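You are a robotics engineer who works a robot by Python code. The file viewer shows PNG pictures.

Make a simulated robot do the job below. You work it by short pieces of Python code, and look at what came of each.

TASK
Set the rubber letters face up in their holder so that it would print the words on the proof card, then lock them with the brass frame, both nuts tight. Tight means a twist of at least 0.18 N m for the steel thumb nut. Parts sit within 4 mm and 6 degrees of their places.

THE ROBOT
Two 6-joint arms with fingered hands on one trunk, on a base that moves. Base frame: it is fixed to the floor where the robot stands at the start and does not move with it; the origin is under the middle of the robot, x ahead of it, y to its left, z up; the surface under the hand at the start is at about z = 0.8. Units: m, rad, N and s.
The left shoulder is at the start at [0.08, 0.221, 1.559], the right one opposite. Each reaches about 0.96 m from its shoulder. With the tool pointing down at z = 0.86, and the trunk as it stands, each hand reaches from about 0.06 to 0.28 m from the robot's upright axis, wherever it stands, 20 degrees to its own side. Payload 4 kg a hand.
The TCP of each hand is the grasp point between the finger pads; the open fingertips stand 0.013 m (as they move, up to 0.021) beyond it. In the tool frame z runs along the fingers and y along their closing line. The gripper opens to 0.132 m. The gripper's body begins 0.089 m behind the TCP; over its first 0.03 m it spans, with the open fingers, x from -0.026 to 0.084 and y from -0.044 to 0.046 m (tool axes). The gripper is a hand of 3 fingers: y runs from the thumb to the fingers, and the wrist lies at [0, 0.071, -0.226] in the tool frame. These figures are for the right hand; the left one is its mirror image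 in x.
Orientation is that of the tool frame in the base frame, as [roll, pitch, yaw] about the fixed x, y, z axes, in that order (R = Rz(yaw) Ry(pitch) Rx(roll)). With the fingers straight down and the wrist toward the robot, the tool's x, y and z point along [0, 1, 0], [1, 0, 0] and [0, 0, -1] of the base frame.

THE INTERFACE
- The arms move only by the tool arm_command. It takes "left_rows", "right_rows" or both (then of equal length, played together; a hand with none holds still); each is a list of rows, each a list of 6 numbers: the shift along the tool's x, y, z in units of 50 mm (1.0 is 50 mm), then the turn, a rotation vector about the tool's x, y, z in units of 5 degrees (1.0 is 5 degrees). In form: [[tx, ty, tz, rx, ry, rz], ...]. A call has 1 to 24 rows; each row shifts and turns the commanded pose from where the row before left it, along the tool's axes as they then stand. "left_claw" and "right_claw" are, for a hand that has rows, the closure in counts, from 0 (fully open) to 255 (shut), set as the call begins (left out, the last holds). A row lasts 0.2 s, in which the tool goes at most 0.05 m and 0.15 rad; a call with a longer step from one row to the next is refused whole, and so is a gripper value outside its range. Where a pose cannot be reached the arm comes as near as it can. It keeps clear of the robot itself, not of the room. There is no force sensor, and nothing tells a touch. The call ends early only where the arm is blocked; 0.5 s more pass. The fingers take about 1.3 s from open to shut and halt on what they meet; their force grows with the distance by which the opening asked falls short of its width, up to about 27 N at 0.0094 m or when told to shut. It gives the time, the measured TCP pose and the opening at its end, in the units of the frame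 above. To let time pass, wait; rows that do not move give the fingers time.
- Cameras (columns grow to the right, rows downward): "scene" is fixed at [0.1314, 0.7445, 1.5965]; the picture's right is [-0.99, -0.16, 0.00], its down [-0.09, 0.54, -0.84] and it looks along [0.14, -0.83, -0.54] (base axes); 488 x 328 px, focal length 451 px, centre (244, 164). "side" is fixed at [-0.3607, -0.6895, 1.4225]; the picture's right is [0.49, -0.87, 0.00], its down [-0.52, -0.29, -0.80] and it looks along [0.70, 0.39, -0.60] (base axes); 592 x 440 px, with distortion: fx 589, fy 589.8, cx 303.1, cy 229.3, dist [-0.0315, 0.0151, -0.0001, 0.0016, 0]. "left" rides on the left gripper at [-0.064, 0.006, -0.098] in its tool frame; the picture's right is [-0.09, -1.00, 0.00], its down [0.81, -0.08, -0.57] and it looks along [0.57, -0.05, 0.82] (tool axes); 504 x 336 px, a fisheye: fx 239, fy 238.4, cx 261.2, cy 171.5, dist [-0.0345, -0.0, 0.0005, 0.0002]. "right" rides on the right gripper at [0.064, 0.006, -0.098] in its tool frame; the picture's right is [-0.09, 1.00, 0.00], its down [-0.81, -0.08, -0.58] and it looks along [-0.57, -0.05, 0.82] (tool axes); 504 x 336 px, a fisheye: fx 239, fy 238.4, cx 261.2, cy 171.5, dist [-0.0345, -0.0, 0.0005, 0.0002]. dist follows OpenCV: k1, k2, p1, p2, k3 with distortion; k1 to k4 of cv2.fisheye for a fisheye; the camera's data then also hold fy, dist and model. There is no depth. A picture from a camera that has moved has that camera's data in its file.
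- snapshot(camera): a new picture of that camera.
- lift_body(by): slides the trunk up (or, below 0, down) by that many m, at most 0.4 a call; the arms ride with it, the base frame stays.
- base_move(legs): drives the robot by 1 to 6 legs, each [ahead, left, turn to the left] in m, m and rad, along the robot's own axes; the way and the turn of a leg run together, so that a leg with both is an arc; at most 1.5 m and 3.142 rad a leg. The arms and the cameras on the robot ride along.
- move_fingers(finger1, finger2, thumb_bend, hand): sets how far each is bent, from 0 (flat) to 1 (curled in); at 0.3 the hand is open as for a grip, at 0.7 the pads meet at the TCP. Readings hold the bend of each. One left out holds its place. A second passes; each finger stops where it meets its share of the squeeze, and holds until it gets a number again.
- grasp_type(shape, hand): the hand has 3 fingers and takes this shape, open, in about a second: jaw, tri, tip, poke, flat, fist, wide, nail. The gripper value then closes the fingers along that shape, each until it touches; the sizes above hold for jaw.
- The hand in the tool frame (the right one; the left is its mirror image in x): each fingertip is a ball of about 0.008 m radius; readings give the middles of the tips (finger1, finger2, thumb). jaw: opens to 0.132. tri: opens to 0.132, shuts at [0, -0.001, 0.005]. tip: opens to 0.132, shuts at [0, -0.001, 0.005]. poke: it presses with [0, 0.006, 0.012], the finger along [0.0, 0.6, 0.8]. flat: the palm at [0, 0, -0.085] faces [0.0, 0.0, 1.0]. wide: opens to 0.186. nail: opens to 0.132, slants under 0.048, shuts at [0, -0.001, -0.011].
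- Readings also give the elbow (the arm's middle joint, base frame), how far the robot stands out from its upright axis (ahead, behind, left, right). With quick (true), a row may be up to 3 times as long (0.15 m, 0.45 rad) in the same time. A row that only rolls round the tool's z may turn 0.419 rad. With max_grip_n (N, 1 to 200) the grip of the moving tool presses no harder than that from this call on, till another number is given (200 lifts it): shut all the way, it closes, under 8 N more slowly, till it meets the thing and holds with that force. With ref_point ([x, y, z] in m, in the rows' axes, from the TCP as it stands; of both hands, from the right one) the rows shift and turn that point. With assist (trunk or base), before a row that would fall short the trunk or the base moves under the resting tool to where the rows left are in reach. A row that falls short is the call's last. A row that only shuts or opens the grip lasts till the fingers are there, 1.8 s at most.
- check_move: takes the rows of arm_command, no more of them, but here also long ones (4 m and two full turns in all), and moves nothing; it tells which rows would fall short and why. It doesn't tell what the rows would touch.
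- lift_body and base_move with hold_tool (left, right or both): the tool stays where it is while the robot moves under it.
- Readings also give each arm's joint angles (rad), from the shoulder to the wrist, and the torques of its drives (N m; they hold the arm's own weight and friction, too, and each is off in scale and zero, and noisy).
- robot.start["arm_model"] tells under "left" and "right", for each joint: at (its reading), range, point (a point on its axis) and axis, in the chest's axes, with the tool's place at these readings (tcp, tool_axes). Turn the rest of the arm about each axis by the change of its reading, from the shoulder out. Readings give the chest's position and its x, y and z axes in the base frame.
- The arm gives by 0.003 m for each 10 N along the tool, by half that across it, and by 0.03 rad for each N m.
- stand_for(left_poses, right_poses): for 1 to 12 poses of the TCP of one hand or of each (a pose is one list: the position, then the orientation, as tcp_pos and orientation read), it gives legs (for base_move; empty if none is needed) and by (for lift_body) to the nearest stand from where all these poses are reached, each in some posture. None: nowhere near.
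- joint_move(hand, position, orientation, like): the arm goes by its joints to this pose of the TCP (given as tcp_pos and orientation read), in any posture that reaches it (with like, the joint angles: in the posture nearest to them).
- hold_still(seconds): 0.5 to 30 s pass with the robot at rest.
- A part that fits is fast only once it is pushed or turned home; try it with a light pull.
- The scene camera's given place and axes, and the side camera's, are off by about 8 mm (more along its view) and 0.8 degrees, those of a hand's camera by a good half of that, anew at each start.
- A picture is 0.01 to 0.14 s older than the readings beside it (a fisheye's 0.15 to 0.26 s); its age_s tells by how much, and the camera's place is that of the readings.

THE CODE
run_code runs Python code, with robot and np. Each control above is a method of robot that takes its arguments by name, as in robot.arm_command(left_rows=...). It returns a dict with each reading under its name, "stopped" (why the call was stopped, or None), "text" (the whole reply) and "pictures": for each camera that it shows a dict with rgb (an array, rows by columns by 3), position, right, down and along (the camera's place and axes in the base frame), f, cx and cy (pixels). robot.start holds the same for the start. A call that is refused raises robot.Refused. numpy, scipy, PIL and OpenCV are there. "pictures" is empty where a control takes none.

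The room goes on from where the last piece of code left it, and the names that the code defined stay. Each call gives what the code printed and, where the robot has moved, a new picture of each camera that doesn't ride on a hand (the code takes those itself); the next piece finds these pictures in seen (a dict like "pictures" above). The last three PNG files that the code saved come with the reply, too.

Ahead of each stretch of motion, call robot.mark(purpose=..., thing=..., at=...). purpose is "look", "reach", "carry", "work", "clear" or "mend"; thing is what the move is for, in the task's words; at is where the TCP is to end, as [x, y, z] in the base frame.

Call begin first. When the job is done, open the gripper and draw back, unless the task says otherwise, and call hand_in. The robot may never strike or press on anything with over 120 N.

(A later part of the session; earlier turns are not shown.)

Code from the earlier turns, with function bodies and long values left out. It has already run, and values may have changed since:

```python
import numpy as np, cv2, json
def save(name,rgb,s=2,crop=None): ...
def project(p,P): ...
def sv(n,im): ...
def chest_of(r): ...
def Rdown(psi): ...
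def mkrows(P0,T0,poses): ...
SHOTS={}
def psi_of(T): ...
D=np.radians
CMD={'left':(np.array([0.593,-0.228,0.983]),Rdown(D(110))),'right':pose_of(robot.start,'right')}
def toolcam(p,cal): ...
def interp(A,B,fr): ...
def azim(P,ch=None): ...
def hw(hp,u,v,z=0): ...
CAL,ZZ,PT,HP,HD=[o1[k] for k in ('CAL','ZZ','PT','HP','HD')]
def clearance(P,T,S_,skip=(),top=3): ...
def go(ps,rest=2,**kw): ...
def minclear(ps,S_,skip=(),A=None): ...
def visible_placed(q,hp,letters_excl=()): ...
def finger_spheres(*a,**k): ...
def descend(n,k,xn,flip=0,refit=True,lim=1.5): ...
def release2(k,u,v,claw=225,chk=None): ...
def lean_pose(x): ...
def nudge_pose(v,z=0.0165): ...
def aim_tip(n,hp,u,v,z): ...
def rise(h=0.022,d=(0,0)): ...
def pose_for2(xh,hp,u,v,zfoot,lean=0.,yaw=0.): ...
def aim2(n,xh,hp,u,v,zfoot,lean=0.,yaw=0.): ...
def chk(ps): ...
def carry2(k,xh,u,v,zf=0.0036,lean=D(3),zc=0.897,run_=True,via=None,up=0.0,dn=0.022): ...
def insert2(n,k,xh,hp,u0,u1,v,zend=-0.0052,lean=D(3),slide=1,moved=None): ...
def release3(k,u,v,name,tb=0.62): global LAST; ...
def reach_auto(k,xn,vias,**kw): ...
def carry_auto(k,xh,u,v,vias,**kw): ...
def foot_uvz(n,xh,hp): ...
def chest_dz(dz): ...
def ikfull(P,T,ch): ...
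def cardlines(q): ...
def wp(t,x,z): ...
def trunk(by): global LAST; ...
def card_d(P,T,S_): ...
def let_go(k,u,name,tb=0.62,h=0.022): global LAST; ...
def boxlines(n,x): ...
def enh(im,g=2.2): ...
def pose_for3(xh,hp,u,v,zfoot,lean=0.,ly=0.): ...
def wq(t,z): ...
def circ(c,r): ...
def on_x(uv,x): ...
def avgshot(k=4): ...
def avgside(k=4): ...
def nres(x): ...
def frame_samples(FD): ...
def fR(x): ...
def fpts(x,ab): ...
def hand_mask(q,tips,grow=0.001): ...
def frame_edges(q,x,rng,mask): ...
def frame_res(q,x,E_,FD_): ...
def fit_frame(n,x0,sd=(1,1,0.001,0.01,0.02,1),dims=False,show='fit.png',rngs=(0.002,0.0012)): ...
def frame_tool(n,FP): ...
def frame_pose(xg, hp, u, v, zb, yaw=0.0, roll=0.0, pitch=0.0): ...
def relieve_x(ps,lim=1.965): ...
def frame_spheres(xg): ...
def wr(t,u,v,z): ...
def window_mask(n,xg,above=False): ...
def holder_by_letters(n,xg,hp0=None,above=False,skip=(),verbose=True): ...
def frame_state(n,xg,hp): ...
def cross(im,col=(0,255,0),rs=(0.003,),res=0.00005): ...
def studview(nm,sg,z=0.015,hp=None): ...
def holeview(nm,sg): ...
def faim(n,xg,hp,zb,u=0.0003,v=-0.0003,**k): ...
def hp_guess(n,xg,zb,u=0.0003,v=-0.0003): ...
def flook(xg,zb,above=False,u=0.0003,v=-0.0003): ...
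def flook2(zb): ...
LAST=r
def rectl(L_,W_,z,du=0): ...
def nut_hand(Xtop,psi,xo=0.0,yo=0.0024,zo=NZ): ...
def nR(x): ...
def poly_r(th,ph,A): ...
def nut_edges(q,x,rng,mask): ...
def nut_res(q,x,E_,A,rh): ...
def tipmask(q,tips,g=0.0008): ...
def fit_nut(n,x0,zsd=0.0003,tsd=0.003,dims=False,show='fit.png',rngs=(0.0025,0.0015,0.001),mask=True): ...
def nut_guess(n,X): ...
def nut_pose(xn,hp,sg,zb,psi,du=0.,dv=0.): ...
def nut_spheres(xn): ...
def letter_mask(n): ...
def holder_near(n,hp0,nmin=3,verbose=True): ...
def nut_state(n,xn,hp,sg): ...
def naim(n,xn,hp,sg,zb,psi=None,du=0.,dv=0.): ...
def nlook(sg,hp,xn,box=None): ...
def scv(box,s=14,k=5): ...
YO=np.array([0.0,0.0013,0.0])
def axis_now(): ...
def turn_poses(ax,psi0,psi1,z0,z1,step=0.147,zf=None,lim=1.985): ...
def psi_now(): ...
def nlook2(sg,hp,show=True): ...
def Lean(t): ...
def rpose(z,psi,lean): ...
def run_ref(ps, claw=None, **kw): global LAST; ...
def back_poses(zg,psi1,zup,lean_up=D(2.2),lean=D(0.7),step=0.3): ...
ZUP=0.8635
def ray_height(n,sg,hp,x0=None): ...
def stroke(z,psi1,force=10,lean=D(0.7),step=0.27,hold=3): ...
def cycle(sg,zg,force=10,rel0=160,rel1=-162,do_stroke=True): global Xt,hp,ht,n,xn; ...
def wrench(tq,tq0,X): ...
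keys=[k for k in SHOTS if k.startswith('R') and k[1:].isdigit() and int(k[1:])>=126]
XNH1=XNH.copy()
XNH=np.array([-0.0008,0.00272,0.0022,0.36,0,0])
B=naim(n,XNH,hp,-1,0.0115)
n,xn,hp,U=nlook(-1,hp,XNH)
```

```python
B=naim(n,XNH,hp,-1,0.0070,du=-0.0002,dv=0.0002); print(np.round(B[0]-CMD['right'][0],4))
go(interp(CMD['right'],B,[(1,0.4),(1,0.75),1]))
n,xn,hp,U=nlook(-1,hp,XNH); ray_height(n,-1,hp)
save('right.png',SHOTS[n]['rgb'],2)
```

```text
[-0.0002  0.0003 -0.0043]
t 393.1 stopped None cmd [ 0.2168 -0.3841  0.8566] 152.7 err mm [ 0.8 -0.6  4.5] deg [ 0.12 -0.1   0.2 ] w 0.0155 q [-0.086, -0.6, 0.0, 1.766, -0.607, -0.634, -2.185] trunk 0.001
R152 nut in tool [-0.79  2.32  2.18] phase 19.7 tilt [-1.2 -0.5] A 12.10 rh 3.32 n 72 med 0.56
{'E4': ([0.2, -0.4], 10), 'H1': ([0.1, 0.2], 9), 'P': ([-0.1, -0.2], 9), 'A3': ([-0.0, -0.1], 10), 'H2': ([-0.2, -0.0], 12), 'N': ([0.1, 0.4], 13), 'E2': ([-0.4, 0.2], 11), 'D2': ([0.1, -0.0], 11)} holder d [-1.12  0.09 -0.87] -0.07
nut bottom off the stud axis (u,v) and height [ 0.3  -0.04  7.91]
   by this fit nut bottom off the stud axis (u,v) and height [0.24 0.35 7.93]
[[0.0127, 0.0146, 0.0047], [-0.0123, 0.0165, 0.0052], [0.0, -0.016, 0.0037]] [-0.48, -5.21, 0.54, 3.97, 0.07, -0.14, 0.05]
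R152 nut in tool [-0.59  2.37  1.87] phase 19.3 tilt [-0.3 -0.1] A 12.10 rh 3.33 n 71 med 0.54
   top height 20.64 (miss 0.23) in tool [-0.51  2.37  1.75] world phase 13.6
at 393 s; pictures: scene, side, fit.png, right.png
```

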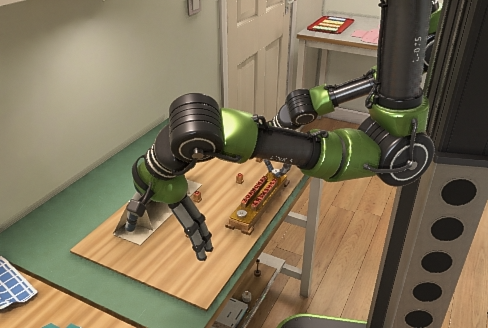

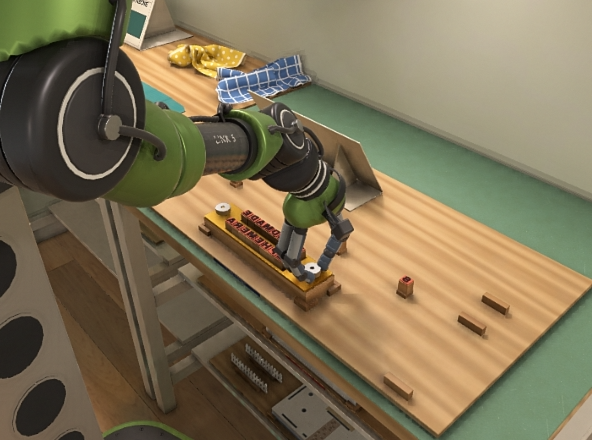

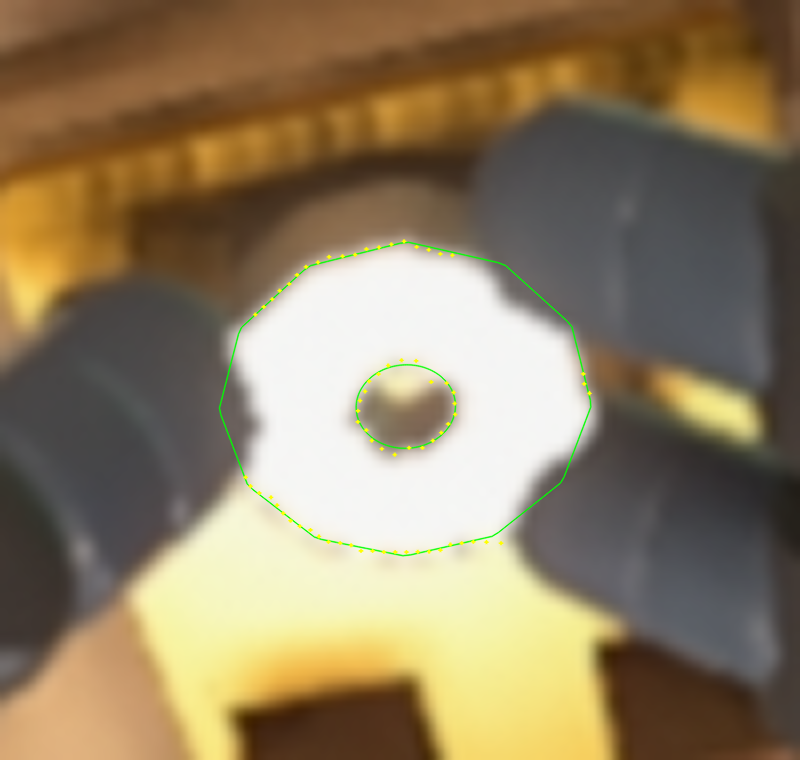

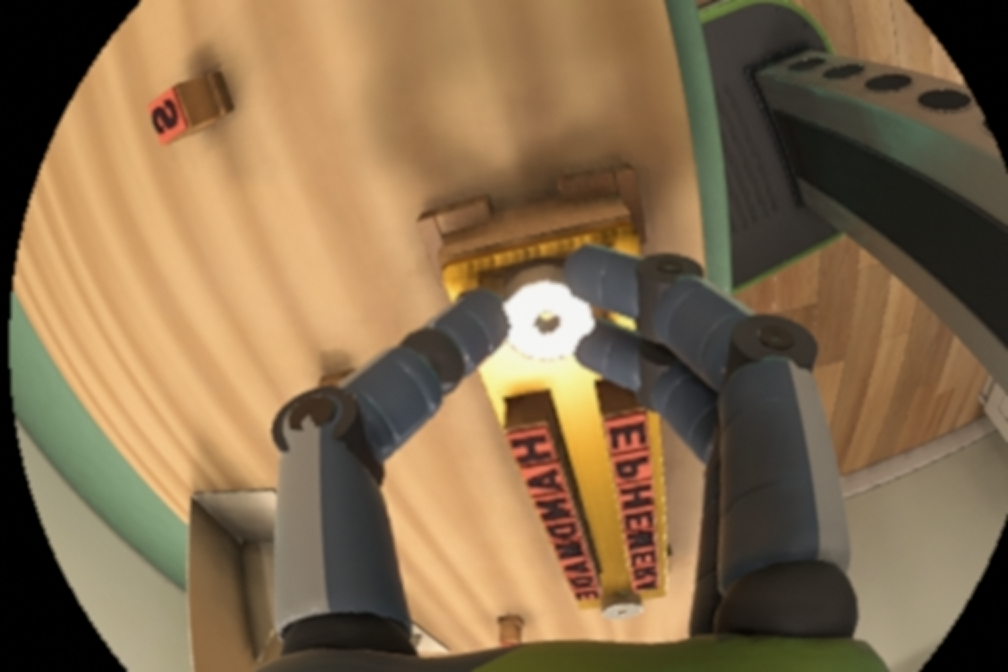

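```python
YO1=YO.copy(); YO=np.array([-0.0006,0.0024,0]); AX=axis_now(); AZ=azim(AX,chest_of(LAST)); print(AX,np.degrees(AZ))
XS=hw(HP,-0.11,0,0)
for rel in list(range(175,130,-8))+list(range(30,-100,-8)):
    T=Rdown(AZ+D(rel)); o=[]
    for h in (0.0205,0.017):
        P=XS+[0,0,h]-T@YO1
        o.append([c for c in clearance(P,T,finger_spheres(0.0232,0.0244),top=5) if c[0][0]=='@'][0]); o.append([c for c in clearance(P,T,finger_spheres(0.0155,0.017),top=5) if c[0][0]=='@'][0])
    print(rel,o)
ims=[]
for k in ['R131','R134','R136','R138','R140','R142','R145','R152']:
    q=toolcam(SHOTS[k],CAL['right']); x=fit_nut(k,XNH1,zsd=0.00003,tsd=0.005,show=None); uv=project(q,x[:3])[0]
    M=np.array([[1/12,0,uv[0]-10],[0,1/12,uv[1]-10]]); im=cv2.warpAffine(q['rgb'],M,(240,240),flags=cv2.INTER_CUBIC|cv2.WARP_INVERSE_MAP); ims.append(im)
sv('holes.png',np.vstack([np.hstack(ims[:4]),np.hstack(ims[4:])]))
```

```text
[ 0.21498083 -0.38243158  0.85661541] -7.27792712741464
175 [('@E4', 23.2), ('@E4', 22.4), ('@E4', 23.2), ('@E4', 22.4)]
167 [('@E4', 20.0), ('@E4', 20.1), ('@E4', 19.9), ('@E4', 19.9)]
159 [('@E4', 16.6), ('@E4', 17.7), ('@E4', 16.2), ('@E4', 17.1)]
151 [('@E4', 13.3), ('@E4', 15.3), ('@E4', 12.5), ('@E4', 14.0)]
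143 [('@E4', 10.2), ('@E4', 12.7), ('@E4', 9.2), ('@E4', 11.0)]
135 [('@E4', 7.5), ('@E4', 10.5), ('@E4', 6.1), ('@E4', 8.6)]
30 [('@H1', 3.8), ('@H1', 7.5), ('@H1', 2.2), ('@H1', 5.3)]
22 [('@H1', 6.0), ('@H1', 9.1), ('@H1', 4.6), ('@H1', 7.2)]
14 [('@H1', 8.7), ('@H1', 11.2), ('@H1', 7.7), ('@H1', 9.6)]
6 [('@H1', 11.7), ('@H1', 13.7), ('@H1', 11.0), ('@H1', 12.5)]
-2 [('@H1', 15.0), ('@H1', 16.0), ('@H1', 14.6), ('@H1', 15.5)]
-10 [('@H1', 18.4), ('@H1', 18.5), ('@H1', 18.4), ('@H1', 18.3)]
-18 [('@H1', 21.7), ('@H1', 20.7), ('@H1', 21.7), ('@H1', 20.7)]
-26 [('@E4', 24.7), ('@H1', 23.0), ('@E4', 24.4), ('@H1', 23.0)]
-34 [('@E4', 20.5), ('@E4', 22.0), ('@E4', 19.9), ('@E4', 21.1)]
-42 [('@E4', 16.3), ('@E4', 18.3), ('@E4', 15.4), ('@E4', 16.9)]
-50 [('@E4', 12.3), ('@E4', 14.5), ('@E4', 11.1), ('@E4', 12.9)]
-58 [('@E4', 8.3), ('@E4', 11.3), ('@E4', 6.8), ('@E4', 9.6)]
-66 [('@E4', 5.4), ('@E4', 9.0), ('@E4', 3.4), ('@E4', 7.0)]
-74 [('@E4', 3.4), ('@E4', 7.3), ('@E4', 1.4), ('@E4', 5.0)]
-82 [('@E4', 1.8), ('@E4', 6.0), ('@E4', -0.3), ('@E4', 3.6)]
-90 [('@E4', 1.1), ('@E4', 5.6), ('@E4', -0.9), ('@E4', 3.1)]
-98 [('@E4', 2.9), ('@E4', 6.8), ('@E4', 1.3), ('@E4', 4.5)]
R131 nut in tool [0.23 1.13 2.1 ] phase 5.2 tilt [ 0.1 -0.8] A 12.21 rh 3.22 n 77 med 0.53
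R134 nut in tool [0.78 1.48 2.1 ] phase 23.8 tilt [ 0.1 -1.7] A 12.08 rh 3.34 n 119 med 0.59
R136 nut in tool [-0.31  1.07  2.1 ] phase 12.9 tilt [ 0.2 -2.5] A 12.08 rh 3.36 n 119 med 0.66
R138 nut in tool [1.69 2.56 2.1 ] phase 24.8 tilt [ 0.  -1.7] A 12.01 rh 3.28 n 120 med 0.51
R140 nut in tool [2.42 2.16 2.1 ] phase 12.7 tilt [-0.  -0.6] A 12.01 rh 3.32 n 118 med 0.49
R142 nut in tool [0.74 2.5  2.1 ] phase 17.3 tilt [ 1.3 -2.6] A 12.10 rh 3.16 n 120 med 0.54
R145 nut in tool [-0.27  3.5   2.1 ] phase 5.2 tilt [-0.2 -2.5] A 12.35 rh 3.22 n 110 med 0.65
R152 nut in tool [-0.73  2.34  2.1 ] phase 19.5 tilt [-0.2 -0.2] A 12.10 rh 3.33 n 70 med 0.54
at 393 s; pictures: holes.png
```

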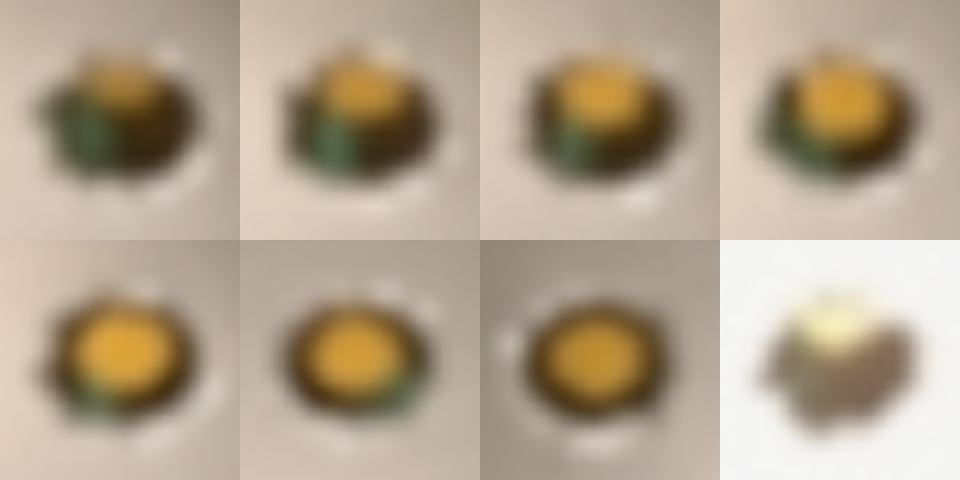

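```python
robot.mark(purpose='work',thing='steel thumb nut',at=np.round(hw(HP,-0.11,0,0.017),4).tolist())
stroke(0.8563,AZ+D(-78),force=10,lean=0.,step=0.21,hold=0); print(LAST['right_fingertips'])
n=avgshot(3); xn,hp,ht,Xt=ray_height(n,-1,hp)
def hole(k,x=None):
    q=toolcam(SHOTS[k],CAL['right']); x=fit_nut(k,XNH,zsd=0.00003,tsd=0.005,show=None) if x is None else x; uv=project(q,x[:3])[0]
    M=np.array([[1/12,0,uv[0]-10],[0,1/12,uv[1]-10]]); return cv2.warpAffine(q['rgb'],M,(240,240),flags=cv2.INTER_CUBIC|cv2.WARP_INVERSE_MAP)
sv('holes.png',np.hstack(ims[:4]+[hole(n,xn)]))
save('right.png',SHOTS[n]['rgb'],2)
```

```text
21 rows, clear [('stud-1', 4.0), ('@E4', 4.8), ('holder', 5.3)]
t 397.7 stopped None cmd [ 0.2154 -0.38    0.8563] -85.3 err mm [ 0.2 -0.2  4.4] deg [-0.18  0.33  0.21] w 0.0152 tq [-0.39, -1.87, 0.06, 4.48, 0.27, -0.52, 0.39]
[[0.0127, 0.0146, 0.0047], [-0.0123, 0.0165, 0.0052], [0.0, -0.016, 0.0037]]
R153 nut in tool [ 3.14  2.87 -4.28] phase 17.2 tilt [-0.1 -0.2] A 12.11 rh 2.73 n 71 med 0.47
   top height 19.04 (miss 0.04) in tool [-1.73  2.83  3.25] world phase 17.7
at 398 s; pictures: scene, side, fit.png, holes.png, right.png
```

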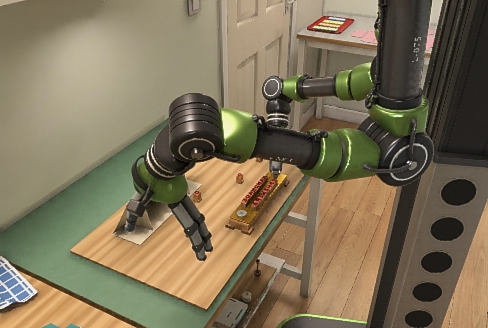

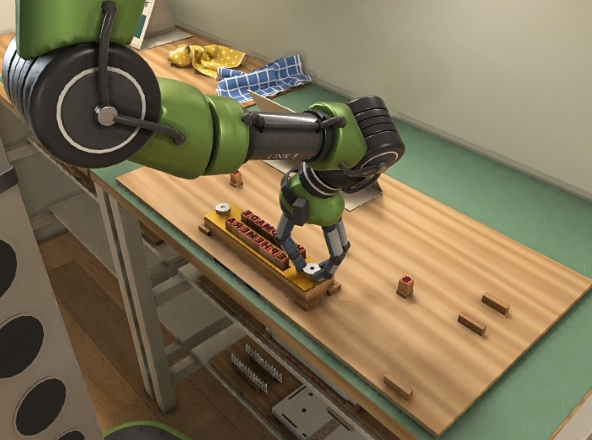

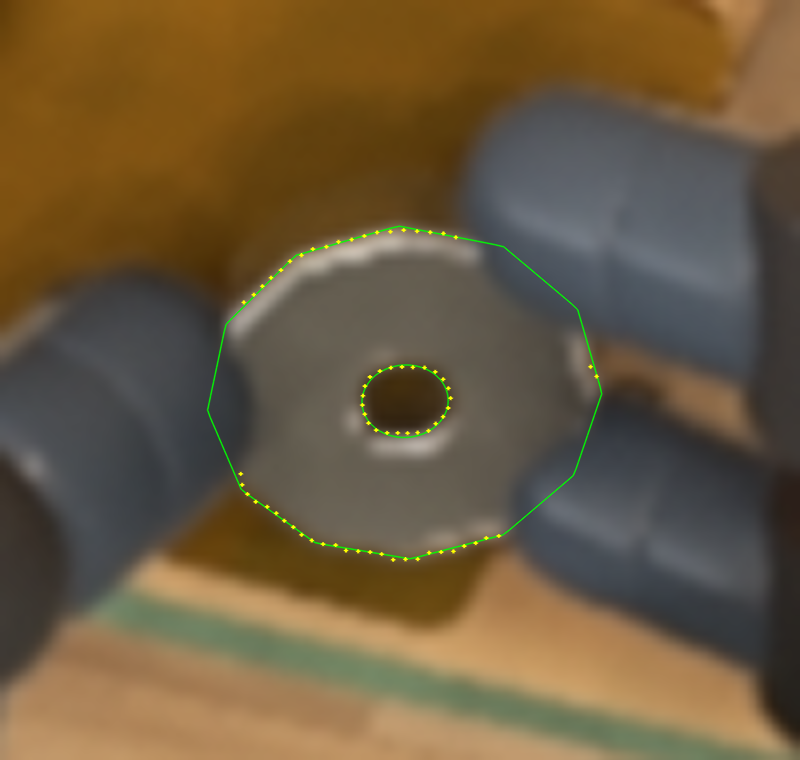

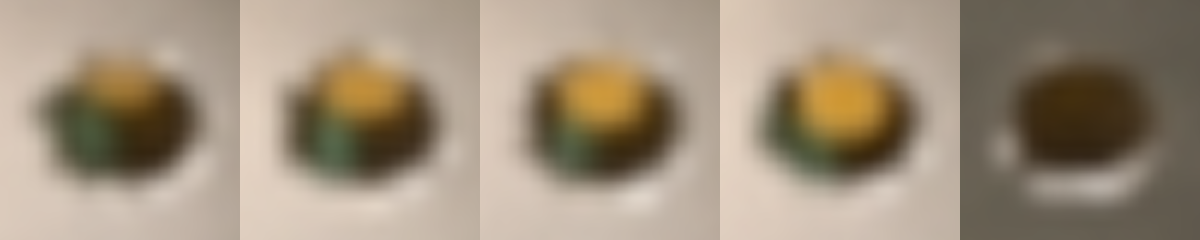

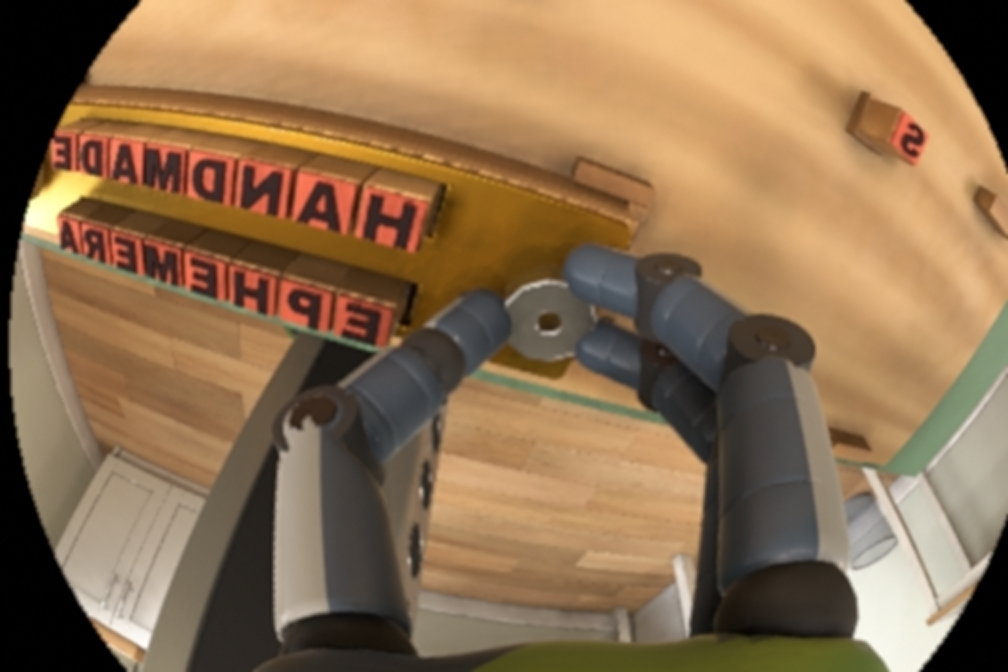

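```python
YO_old=YO.copy()
def cyc(zg,rel0=163,rel1=-76,force=10,do_stroke=True):
    global n,xn,hp,ht,Xt,YO
    YO=np.array([0,0.0018,0])
    ps=back_poses(zg,AZ+D(rel0),ZUP,lean=0.,step=0.302); print('  back',len(ps),minclear(ps,finger_spheres(0.0232,0.0244))[:3]); run_ref(ps,claw=196)
    n=avgshot(3); xn,hp,ht,Xt=ray_height(n,-1,hp); HOLES.append(hole(n,xn)); sv('holes.png',np.vstack([np.hstack(ims[1:6]),np.hstack((HOLES+[np.zeros((240,240,3),np.uint8)]*5)[:5] if len(HOLES)<=5 else HOLES[-5:])]))
    assert abs(Xt[1]-0.0018)<0.0025 and abs(xn[0]+0.63*(xn[2]-0.002))<0.003
    if do_stroke:
        stroke(zg,AZ+D(rel1),force=force,lean=0.); print('  ',LAST['right_fingertips'])
        n=avgshot(3); xn,hp,ht,Xt=ray_height(n,-1,hp)
    save('right.png',SHOTS[n]['rgb'],2)
HOLES=[]
YO=np.array([0,0.0018,0]); ps=back_poses(0.8553,AZ+D(163),ZUP,lean=0.,step=0.302); print(len(ps),minclear(ps,finger_spheres(0.0232,0.0244)), robot.check_move(right_rows=mkrows(*CMD['right'],ps))['text'][:200])
```

```text
19 [('@E4', 1.1), ('holder', 4.3), ('@H1', 6.4), ('stud-1', 12.3)] every row is in reach
right fingertips at the last pose, as now bent (base frame): [[0.199, -0.388, 0.853], [0.208, -0.366, 0.853], [0.232, -0.39, 0.854]]
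at 398 s; pictures: scene, side
```

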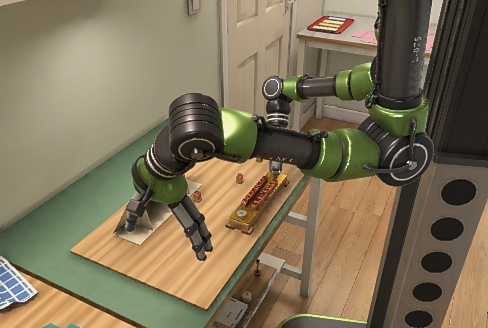

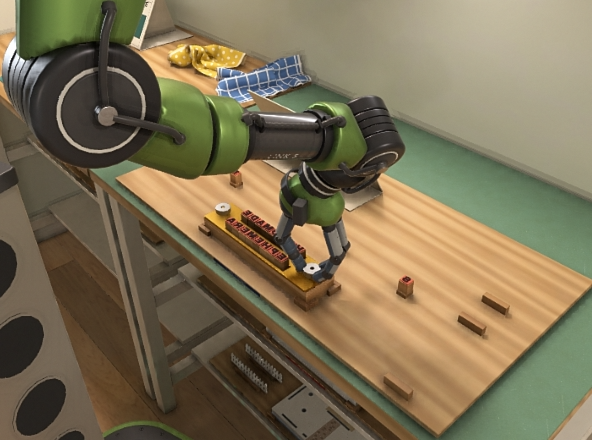

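```python
cyc(0.8553,rel0=163,rel1=-75)
```

```text
back 19 [('@E4', 1.1), ('holder', 4.3), ('@H1', 6.4)]
t 402.6 stopped None cmd [ 0.2166 -0.3832  0.8553] 155.7 err mm [ 1.5 -0.1  5.2] deg [0.07 0.01 0.14] w 0.0299 tq [-0.15, -3.3, -0.14, 5.5, -0.02, 0.46, 0.07]
R154 nut in tool [-1.29  1.28  3.88] phase 19.9 tilt [-1.2 -2.4] A 12.09 rh 3.52 n 117 med 0.60
   top height 20.07 (miss 0.46) in tool [0.22 1.32 1.53] world phase 15.9
   20 rows, clear [('holder', 4.3), ('stud-1', 4.8), ('@E4', 5.3)]
t 407.4 stopped None cmd [ 0.2147 -0.3806  0.8553] -82.3 err mm [0.3 1.1 3.1] deg [ 0.17 -0.15  0.13] w 0.0172 tq [0.18, -1.71, 0.45, 4.93, 0.34, -0.64, 0.38]
   [[0.0123, 0.0147, 0.0049], [-0.012, 0.017, 0.0039], [0.0001, -0.0164, 0.0041]]
R155 nut in tool [ 3.35  2.84 -5.44] phase 10.8 tilt [-0.1 -0.3] A 12.11 rh 2.79 n 74 med 0.46
   top height 18.33 (miss 0.04) in tool [-1.19  2.8   1.52] world phase 27.0
at 407 s; pictures: scene, side, holes.png, fit.png, right.png
```

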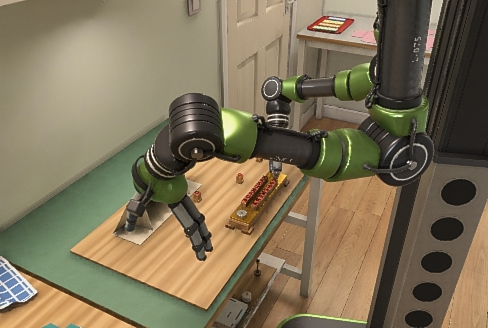

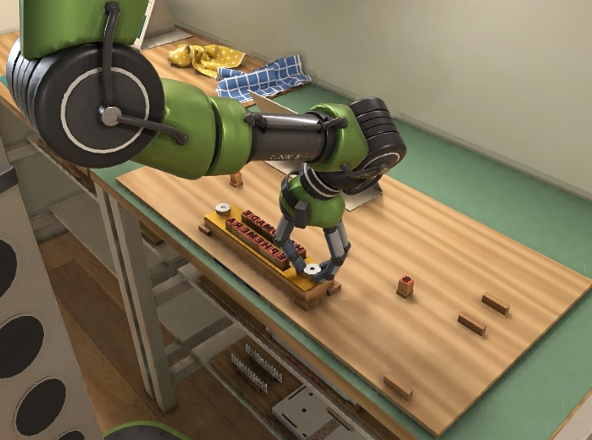

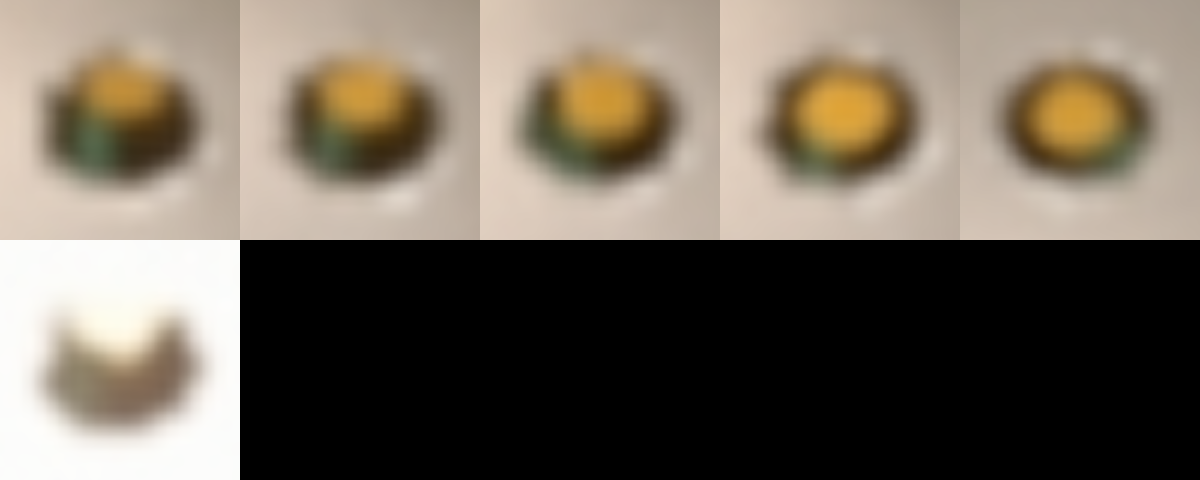

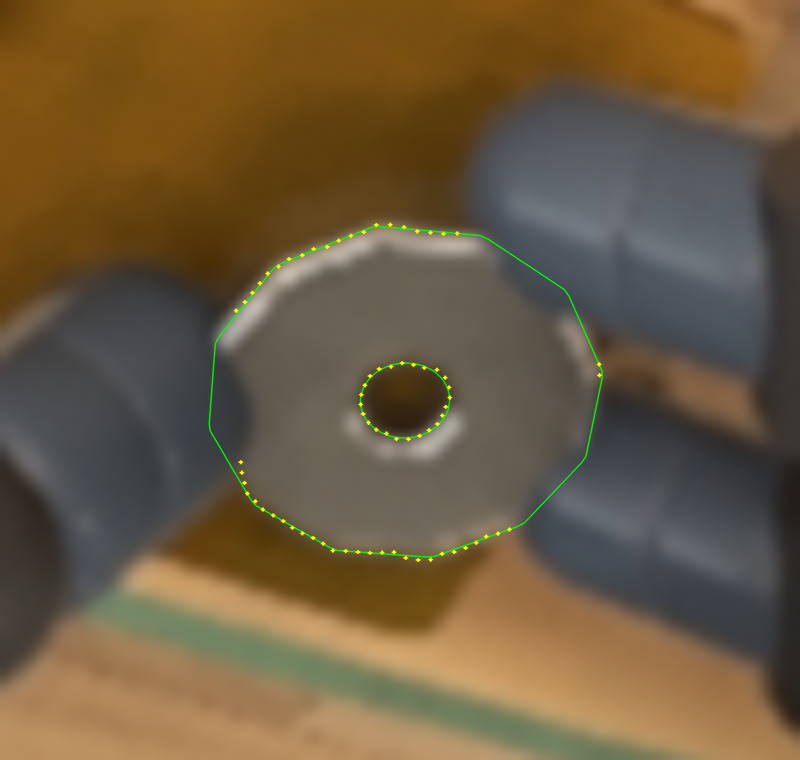

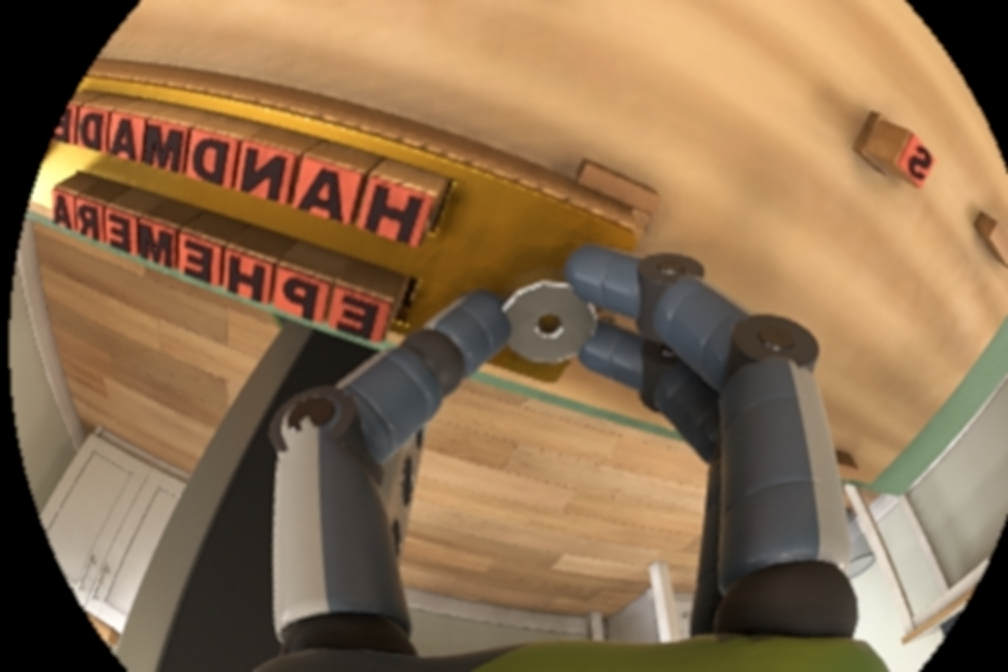

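```python
cyc(0.8546,rel0=164,rel1=-73)
cyc(0.8541,rel0=164,rel1=-71)
```

```text
back 19 [('@E4', 1.9), ('holder', 3.6), ('@H1', 6.4)]
t 412.2 stopped None cmd [ 0.2166 -0.3831  0.8546] 156.7 err mm [-1.1 -0.7  3.3] deg [ 0.07  0.01 -0.05] w 0.0314 tq [-0.06, -3.4, 0.55, 5.37, -0.01, 0.43, 0.07]
R156 nut in tool [-0.84  1.58  3.87] phase 9.7 tilt [-0.9 -2.7] A 12.09 rh 3.45 n 113 med 0.52
   top height 19.42 (miss 0.52) in tool [0.42 1.61 1.9 ] world phase 27.0
   20 rows, clear [('holder', 3.6), ('stud-1', 4.8), ('@H1', 5.0)]
t 417.5 stopped None cmd [ 0.2147 -0.3807  0.8546] -80.3 err mm [ 0.  -0.2  1.9] deg [-0.08 -0.07  0.02] w 0.0191 tq [-0.61, 0.2, 0.29, 4.89, 0.32, -0.32, 0.2]
   [[0.0122, 0.016, 0.0053], [-0.0113, 0.0175, 0.0041], [-0.0004, -0.0162, 0.0036]]
R157 nut in tool [ 3.82  2.66 -5.73] phase 2.3 tilt [-0.1 -0.3] A 12.11 rh 2.81 n 75 med 0.49
   top height 17.66 (miss 0.01) in tool [-0.85  2.6   1.46] world phase 7.5
  back 19 [('@E4', 2.0), ('holder', 3.1), ('@H1', 6.4)]
t 422.5 stopped None cmd [ 0.2166 -0.3831  0.8541] 156.7 err mm [ 0.1 -0.8  4.6] deg [0.19 0.02 0.41] w 0.0301 tq [-0.06, -3.66, 0.12, 4.93, 0.0, 0.32, 0.06]
R158 nut in tool [-0.57  1.22  3.07] phase 27.4 tilt [-1.1 -1.8] A 12.09 rh 3.56 n 118 med 0.72
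   top height 18.61 (miss 0.45) in tool [0.41 1.26 1.53] world phase 9.7
   20 rows, clear [('holder', 3.1), ('@H1', 4.7), ('stud-1', 4.8)]
t 427.4 stopped None cmd [ 0.2146 -0.3807  0.8541] -78.3 err mm [-0.1 -0.6  3.6] deg [-0.06  0.11 -0.09] w 0.0163 tq [-0.61, -0.41, 0.39, 4.11, 0.42, -0.53, 0.26]
   [[0.0118, 0.0154, 0.0048], [-0.0112, 0.0171, 0.0051], [-0.0002, -0.0165, 0.0033]]
R159 nut in tool [ 3.63  2.2  -5.21] phase 20.2 tilt [-0.  -0.2] A 12.11 rh 2.79 n 74 med 0.47
   top height 17.01 (miss 0.06) in tool [-1.35  2.11  2.47] world phase 21.5
at 427 s; pictures: scene, side, holes.png, fit.png, right.png
```

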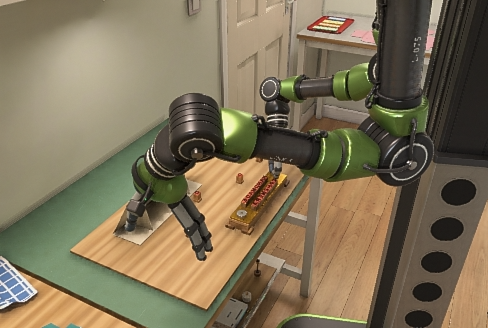

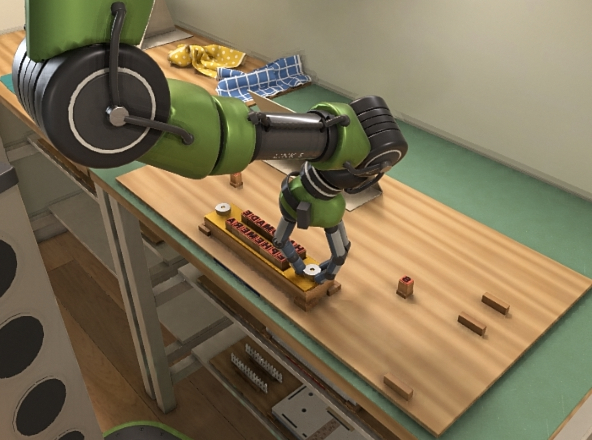

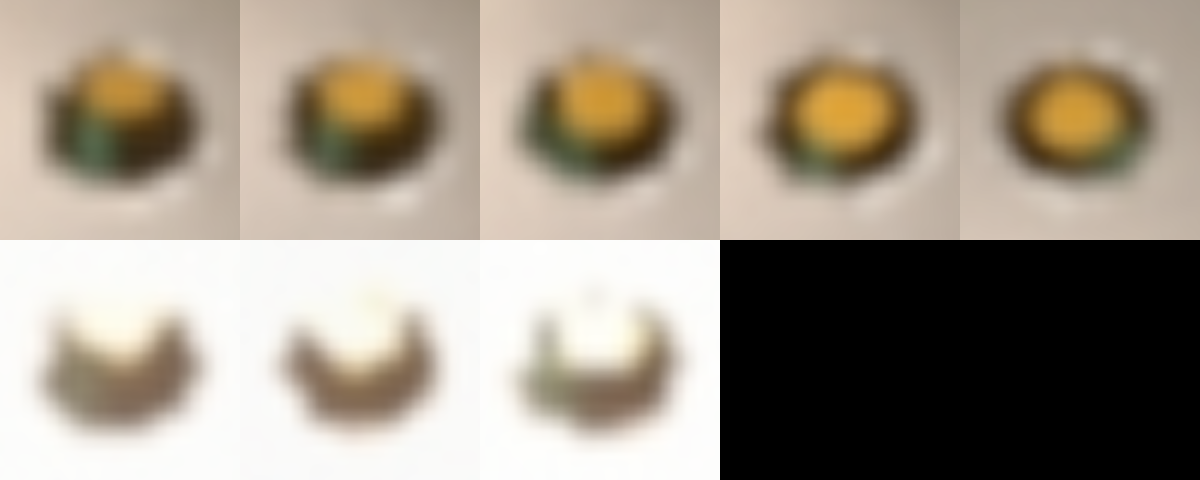

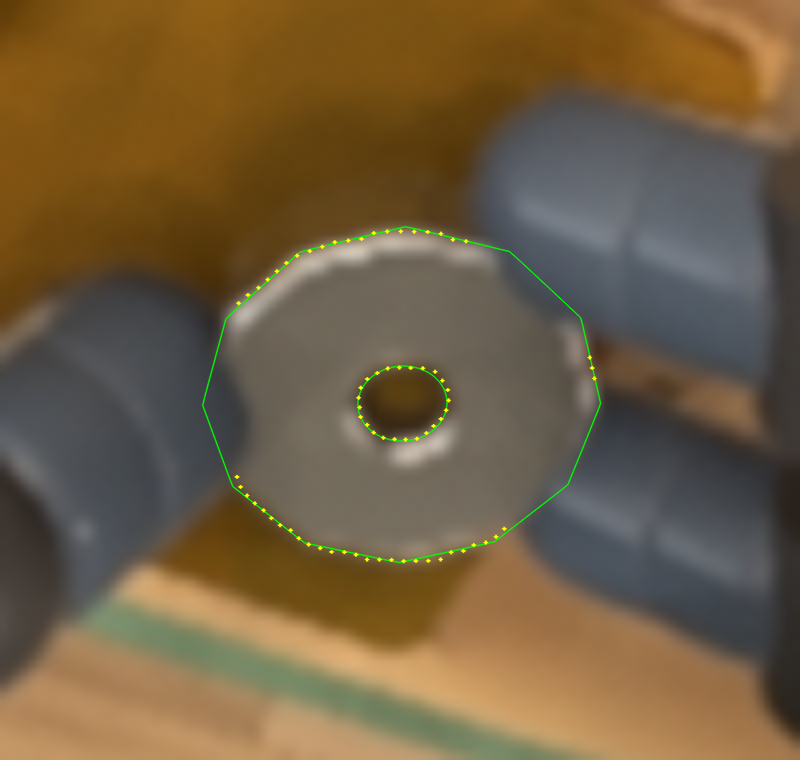

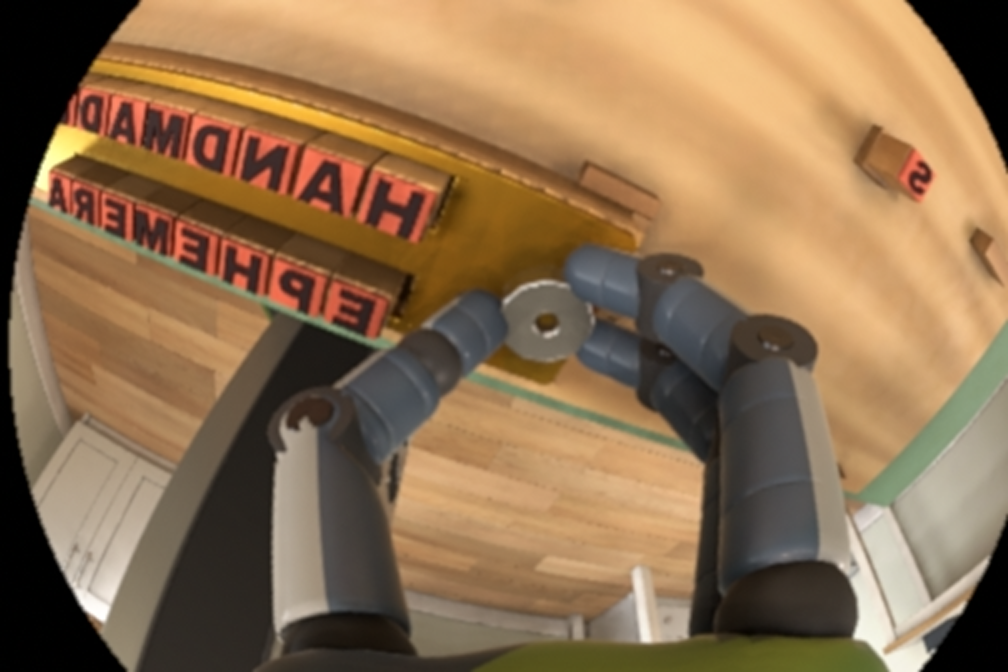

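```python
cyc(0.8539,rel0=164,rel1=-69)
def enh(im):
    f=im.astype(float); y=(f[...,0]-f[...,2]); y=(y-np.percentile(y,5))/(np.percentile(y,99.5)-np.percentile(y,5)); g=f.mean(2); g=(g-g.min())/(g.max()-g.min())
    return np.vstack([np.repeat((y.clip(0,1)*255)[...,None],3,2),np.repeat((g*255)[...,None],3,2)]).astype(np.uint8)
ks=['R153','R155','R157','R159',n]
sv('holes2.png',np.hstack([enh(hole(k,fit_nut(k,XNH,zsd=0.001,tsd=0.005,show=None))) for k in ks]))
```

```text
back 19 [('@E4', 2.1), ('holder', 2.9), ('@H1', 6.4)]
t 432.3 stopped None cmd [ 0.2166 -0.3831  0.8539] 156.7 err mm [-1.1  0.8  4.8] deg [-0.02  0.11  0.18] w 0.0307 tq [0.07, -3.53, 0.29, 5.74, 0.0, 0.39, 0.12]
R160 nut in tool [0.19 1.85 2.39] phase 14.3 tilt [-1.  -1.7] A 12.09 rh 3.45 n 115 med 0.72
   top height 17.99 (miss 0.51) in tool [0.69 1.86 1.59] world phase 22.6
   20 rows, clear [('holder', 2.9), ('@H1', 4.6), ('stud-1', 4.8)]
t 437.2 stopped None cmd [ 0.2146 -0.3807  0.8539] -76.3 err mm [1.  0.2 2.8] deg [-0.17  0.31 -0.09] w 0.0177 tq [-1.21, -1.26, -0.03, 4.93, 0.47, -0.57, 0.32]
   [[0.0119, 0.0148, 0.0044], [-0.0126, 0.0176, 0.0051], [-0.0002, -0.017, 0.004]]
R161 nut in tool [ 4.12  2.16 -4.61] phase 5.0 tilt [-0.1 -0.2] A 12.10 rh 2.82 n 74 med 0.53
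   top height 16.64 (miss 0.08) in tool [-0.67  2.06  2.89] world phase 8.6
R153 nut in tool [ 3.16  2.87 -4.31] phase 17.3 tilt [-0.1 -0.2] A 12.11 rh 2.73 n 71 med 0.43
R155 nut in tool [ 3.35  2.85 -5.45] phase 10.8 tilt [-0.1 -0.3] A 12.11 rh 2.79 n 74 med 0.47
R157 nut in tool [ 3.85  2.66 -5.77] phase 2.3 tilt [-0.1 -0.3] A 12.11 rh 2.81 n 75 med 0.48
R159 nut in tool [ 3.63  2.2  -5.21] phase 20.2 tilt [-0.  -0.2] A 12.11 rh 2.79 n 74 med 0.48
R161 nut in tool [ 4.12  2.16 -4.6 ] phase 4.9 tilt [-0.1 -0.2] A 12.10 rh 2.82 n 74 med 0.54
at 437 s; pictures: scene, side, fit.png, right.png, holes2.png
```

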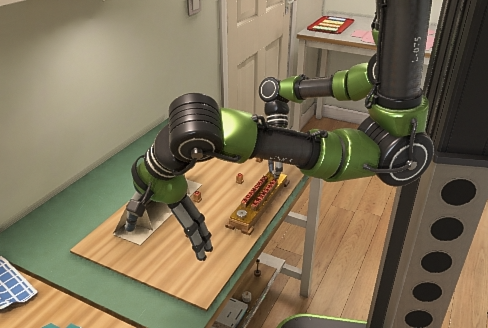

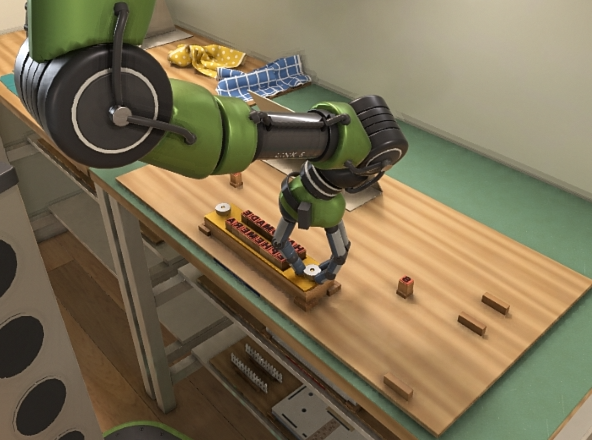

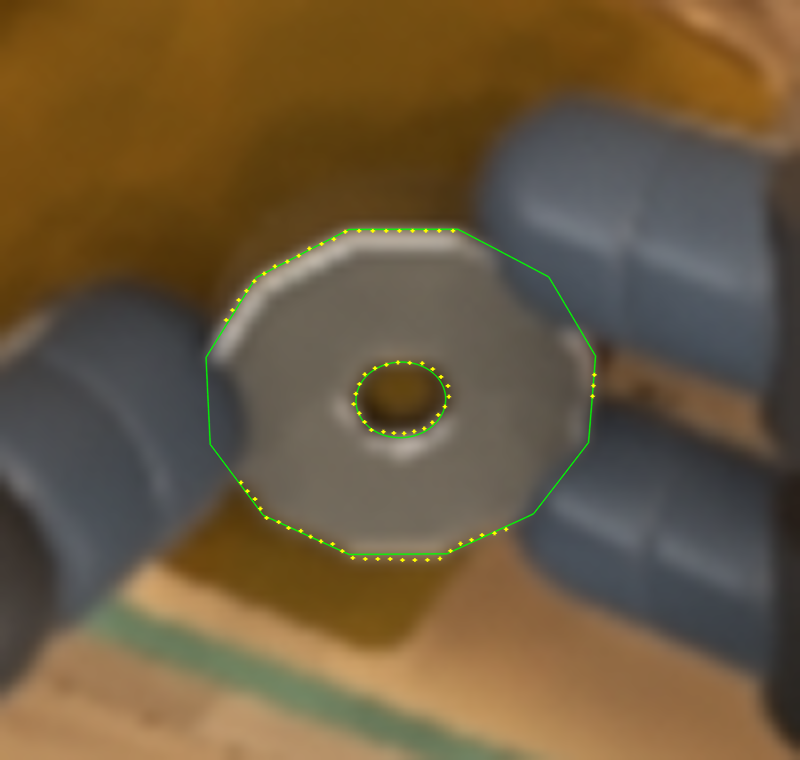

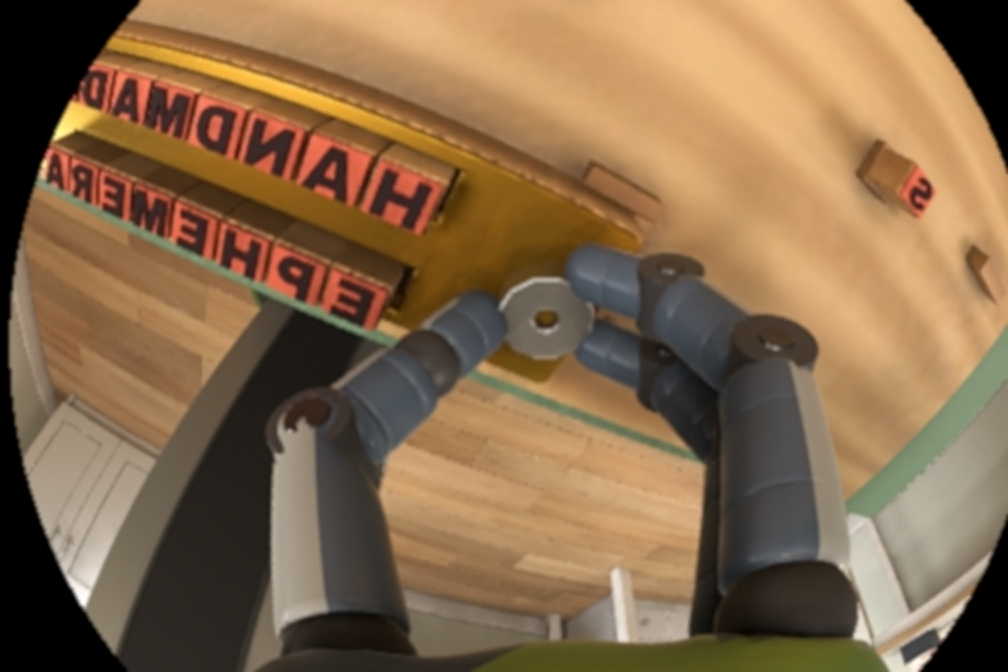

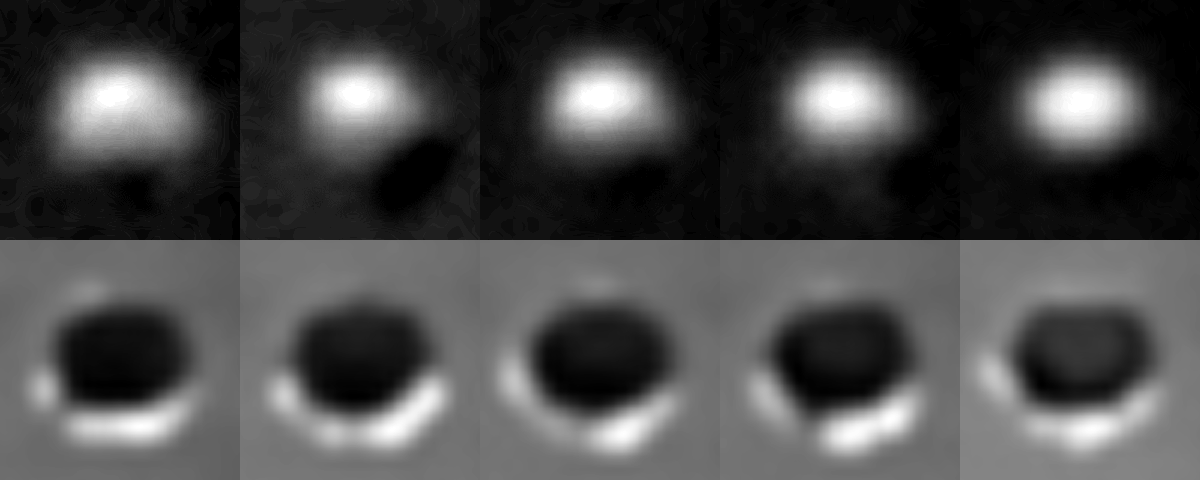

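```python
cyc(0.8538,rel0=164,rel1=-67,force=8)
ks=['R155','R157','R159','R161',n]
sv('holes2.png',np.hstack([enh(hole(k,fit_nut(k,XNH,zsd=0.001,tsd=0.005,show=None))) for k in ks]))
```

```text
back 19 [('@E4', 2.5), ('holder', 2.8), ('@H1', 6.4)]
t 442.1 stopped None cmd [ 0.2166 -0.3831  0.8538] 156.7 err mm [-0.7 -0.4  3.4] deg [-0.24 -0.12  0.06] w 0.0298 tq [-0.28, -3.2, 0.0, 5.22, 0.05, 0.41, 0.06]
R162 nut in tool [0.14 0.93 3.7 ] phase 29.3 tilt [-1.1 -1. ] A 12.09 rh 3.43 n 117 med 0.55
   top height 17.73 (miss 0.38) in tool [0.92 0.96 2.45] world phase 7.4
   19 rows, clear [('holder', 2.8), ('@H1', 4.6), ('stud-1', 4.8)]
t 446.8 stopped None cmd [ 0.2145 -0.3807  0.8538] -74.3 err mm [-0.6 -0.9  3.4] deg [-0.09  0.45  0.03] w 0.019 tq [-0.3, -3.85, 0.6, 3.49, 0.56, -1.42, 0.54]
   [[0.0117, 0.0137, 0.005], [-0.0122, 0.0158, 0.0054], [-0.0004, -0.018, 0.0035]]
R163 nut in tool [ 3.24  1.69 -3.81] phase 12.6 tilt [ 0.  -0.3] A 12.11 rh 2.90 n 74 med 0.51
   top height 15.89 (miss 0.10) in tool [-1.36  1.56  3.34] world phase 3.2
R155 nut in tool [ 3.35  2.85 -5.45] phase 10.8 tilt [-0.1 -0.3] A 12.11 rh 2.79 n 74 med 0.47
R157 nut in tool [ 3.85  2.66 -5.77] phase 2.3 tilt [-0.1 -0.3] A 12.11 rh 2.81 n 75 med 0.48
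R159 nut in tool [ 3.63  2.2  -5.21] phase 20.2 tilt [-0.  -0.2] A 12.11 rh 2.79 n 74 med 0.48
R161 nut in tool [ 4.12  2.16 -4.6 ] phase 4.9 tilt [-0.1 -0.2] A 12.10 rh 2.82 n 74 med 0.54
R163 nut in tool [ 3.23  1.69 -3.8 ] phase 12.5 tilt [ 0.  -0.3] A 12.11 rh 2.90 n 74 med 0.50
at 447 s; pictures: scene, side, fit.png, right.png, holes2.png
```

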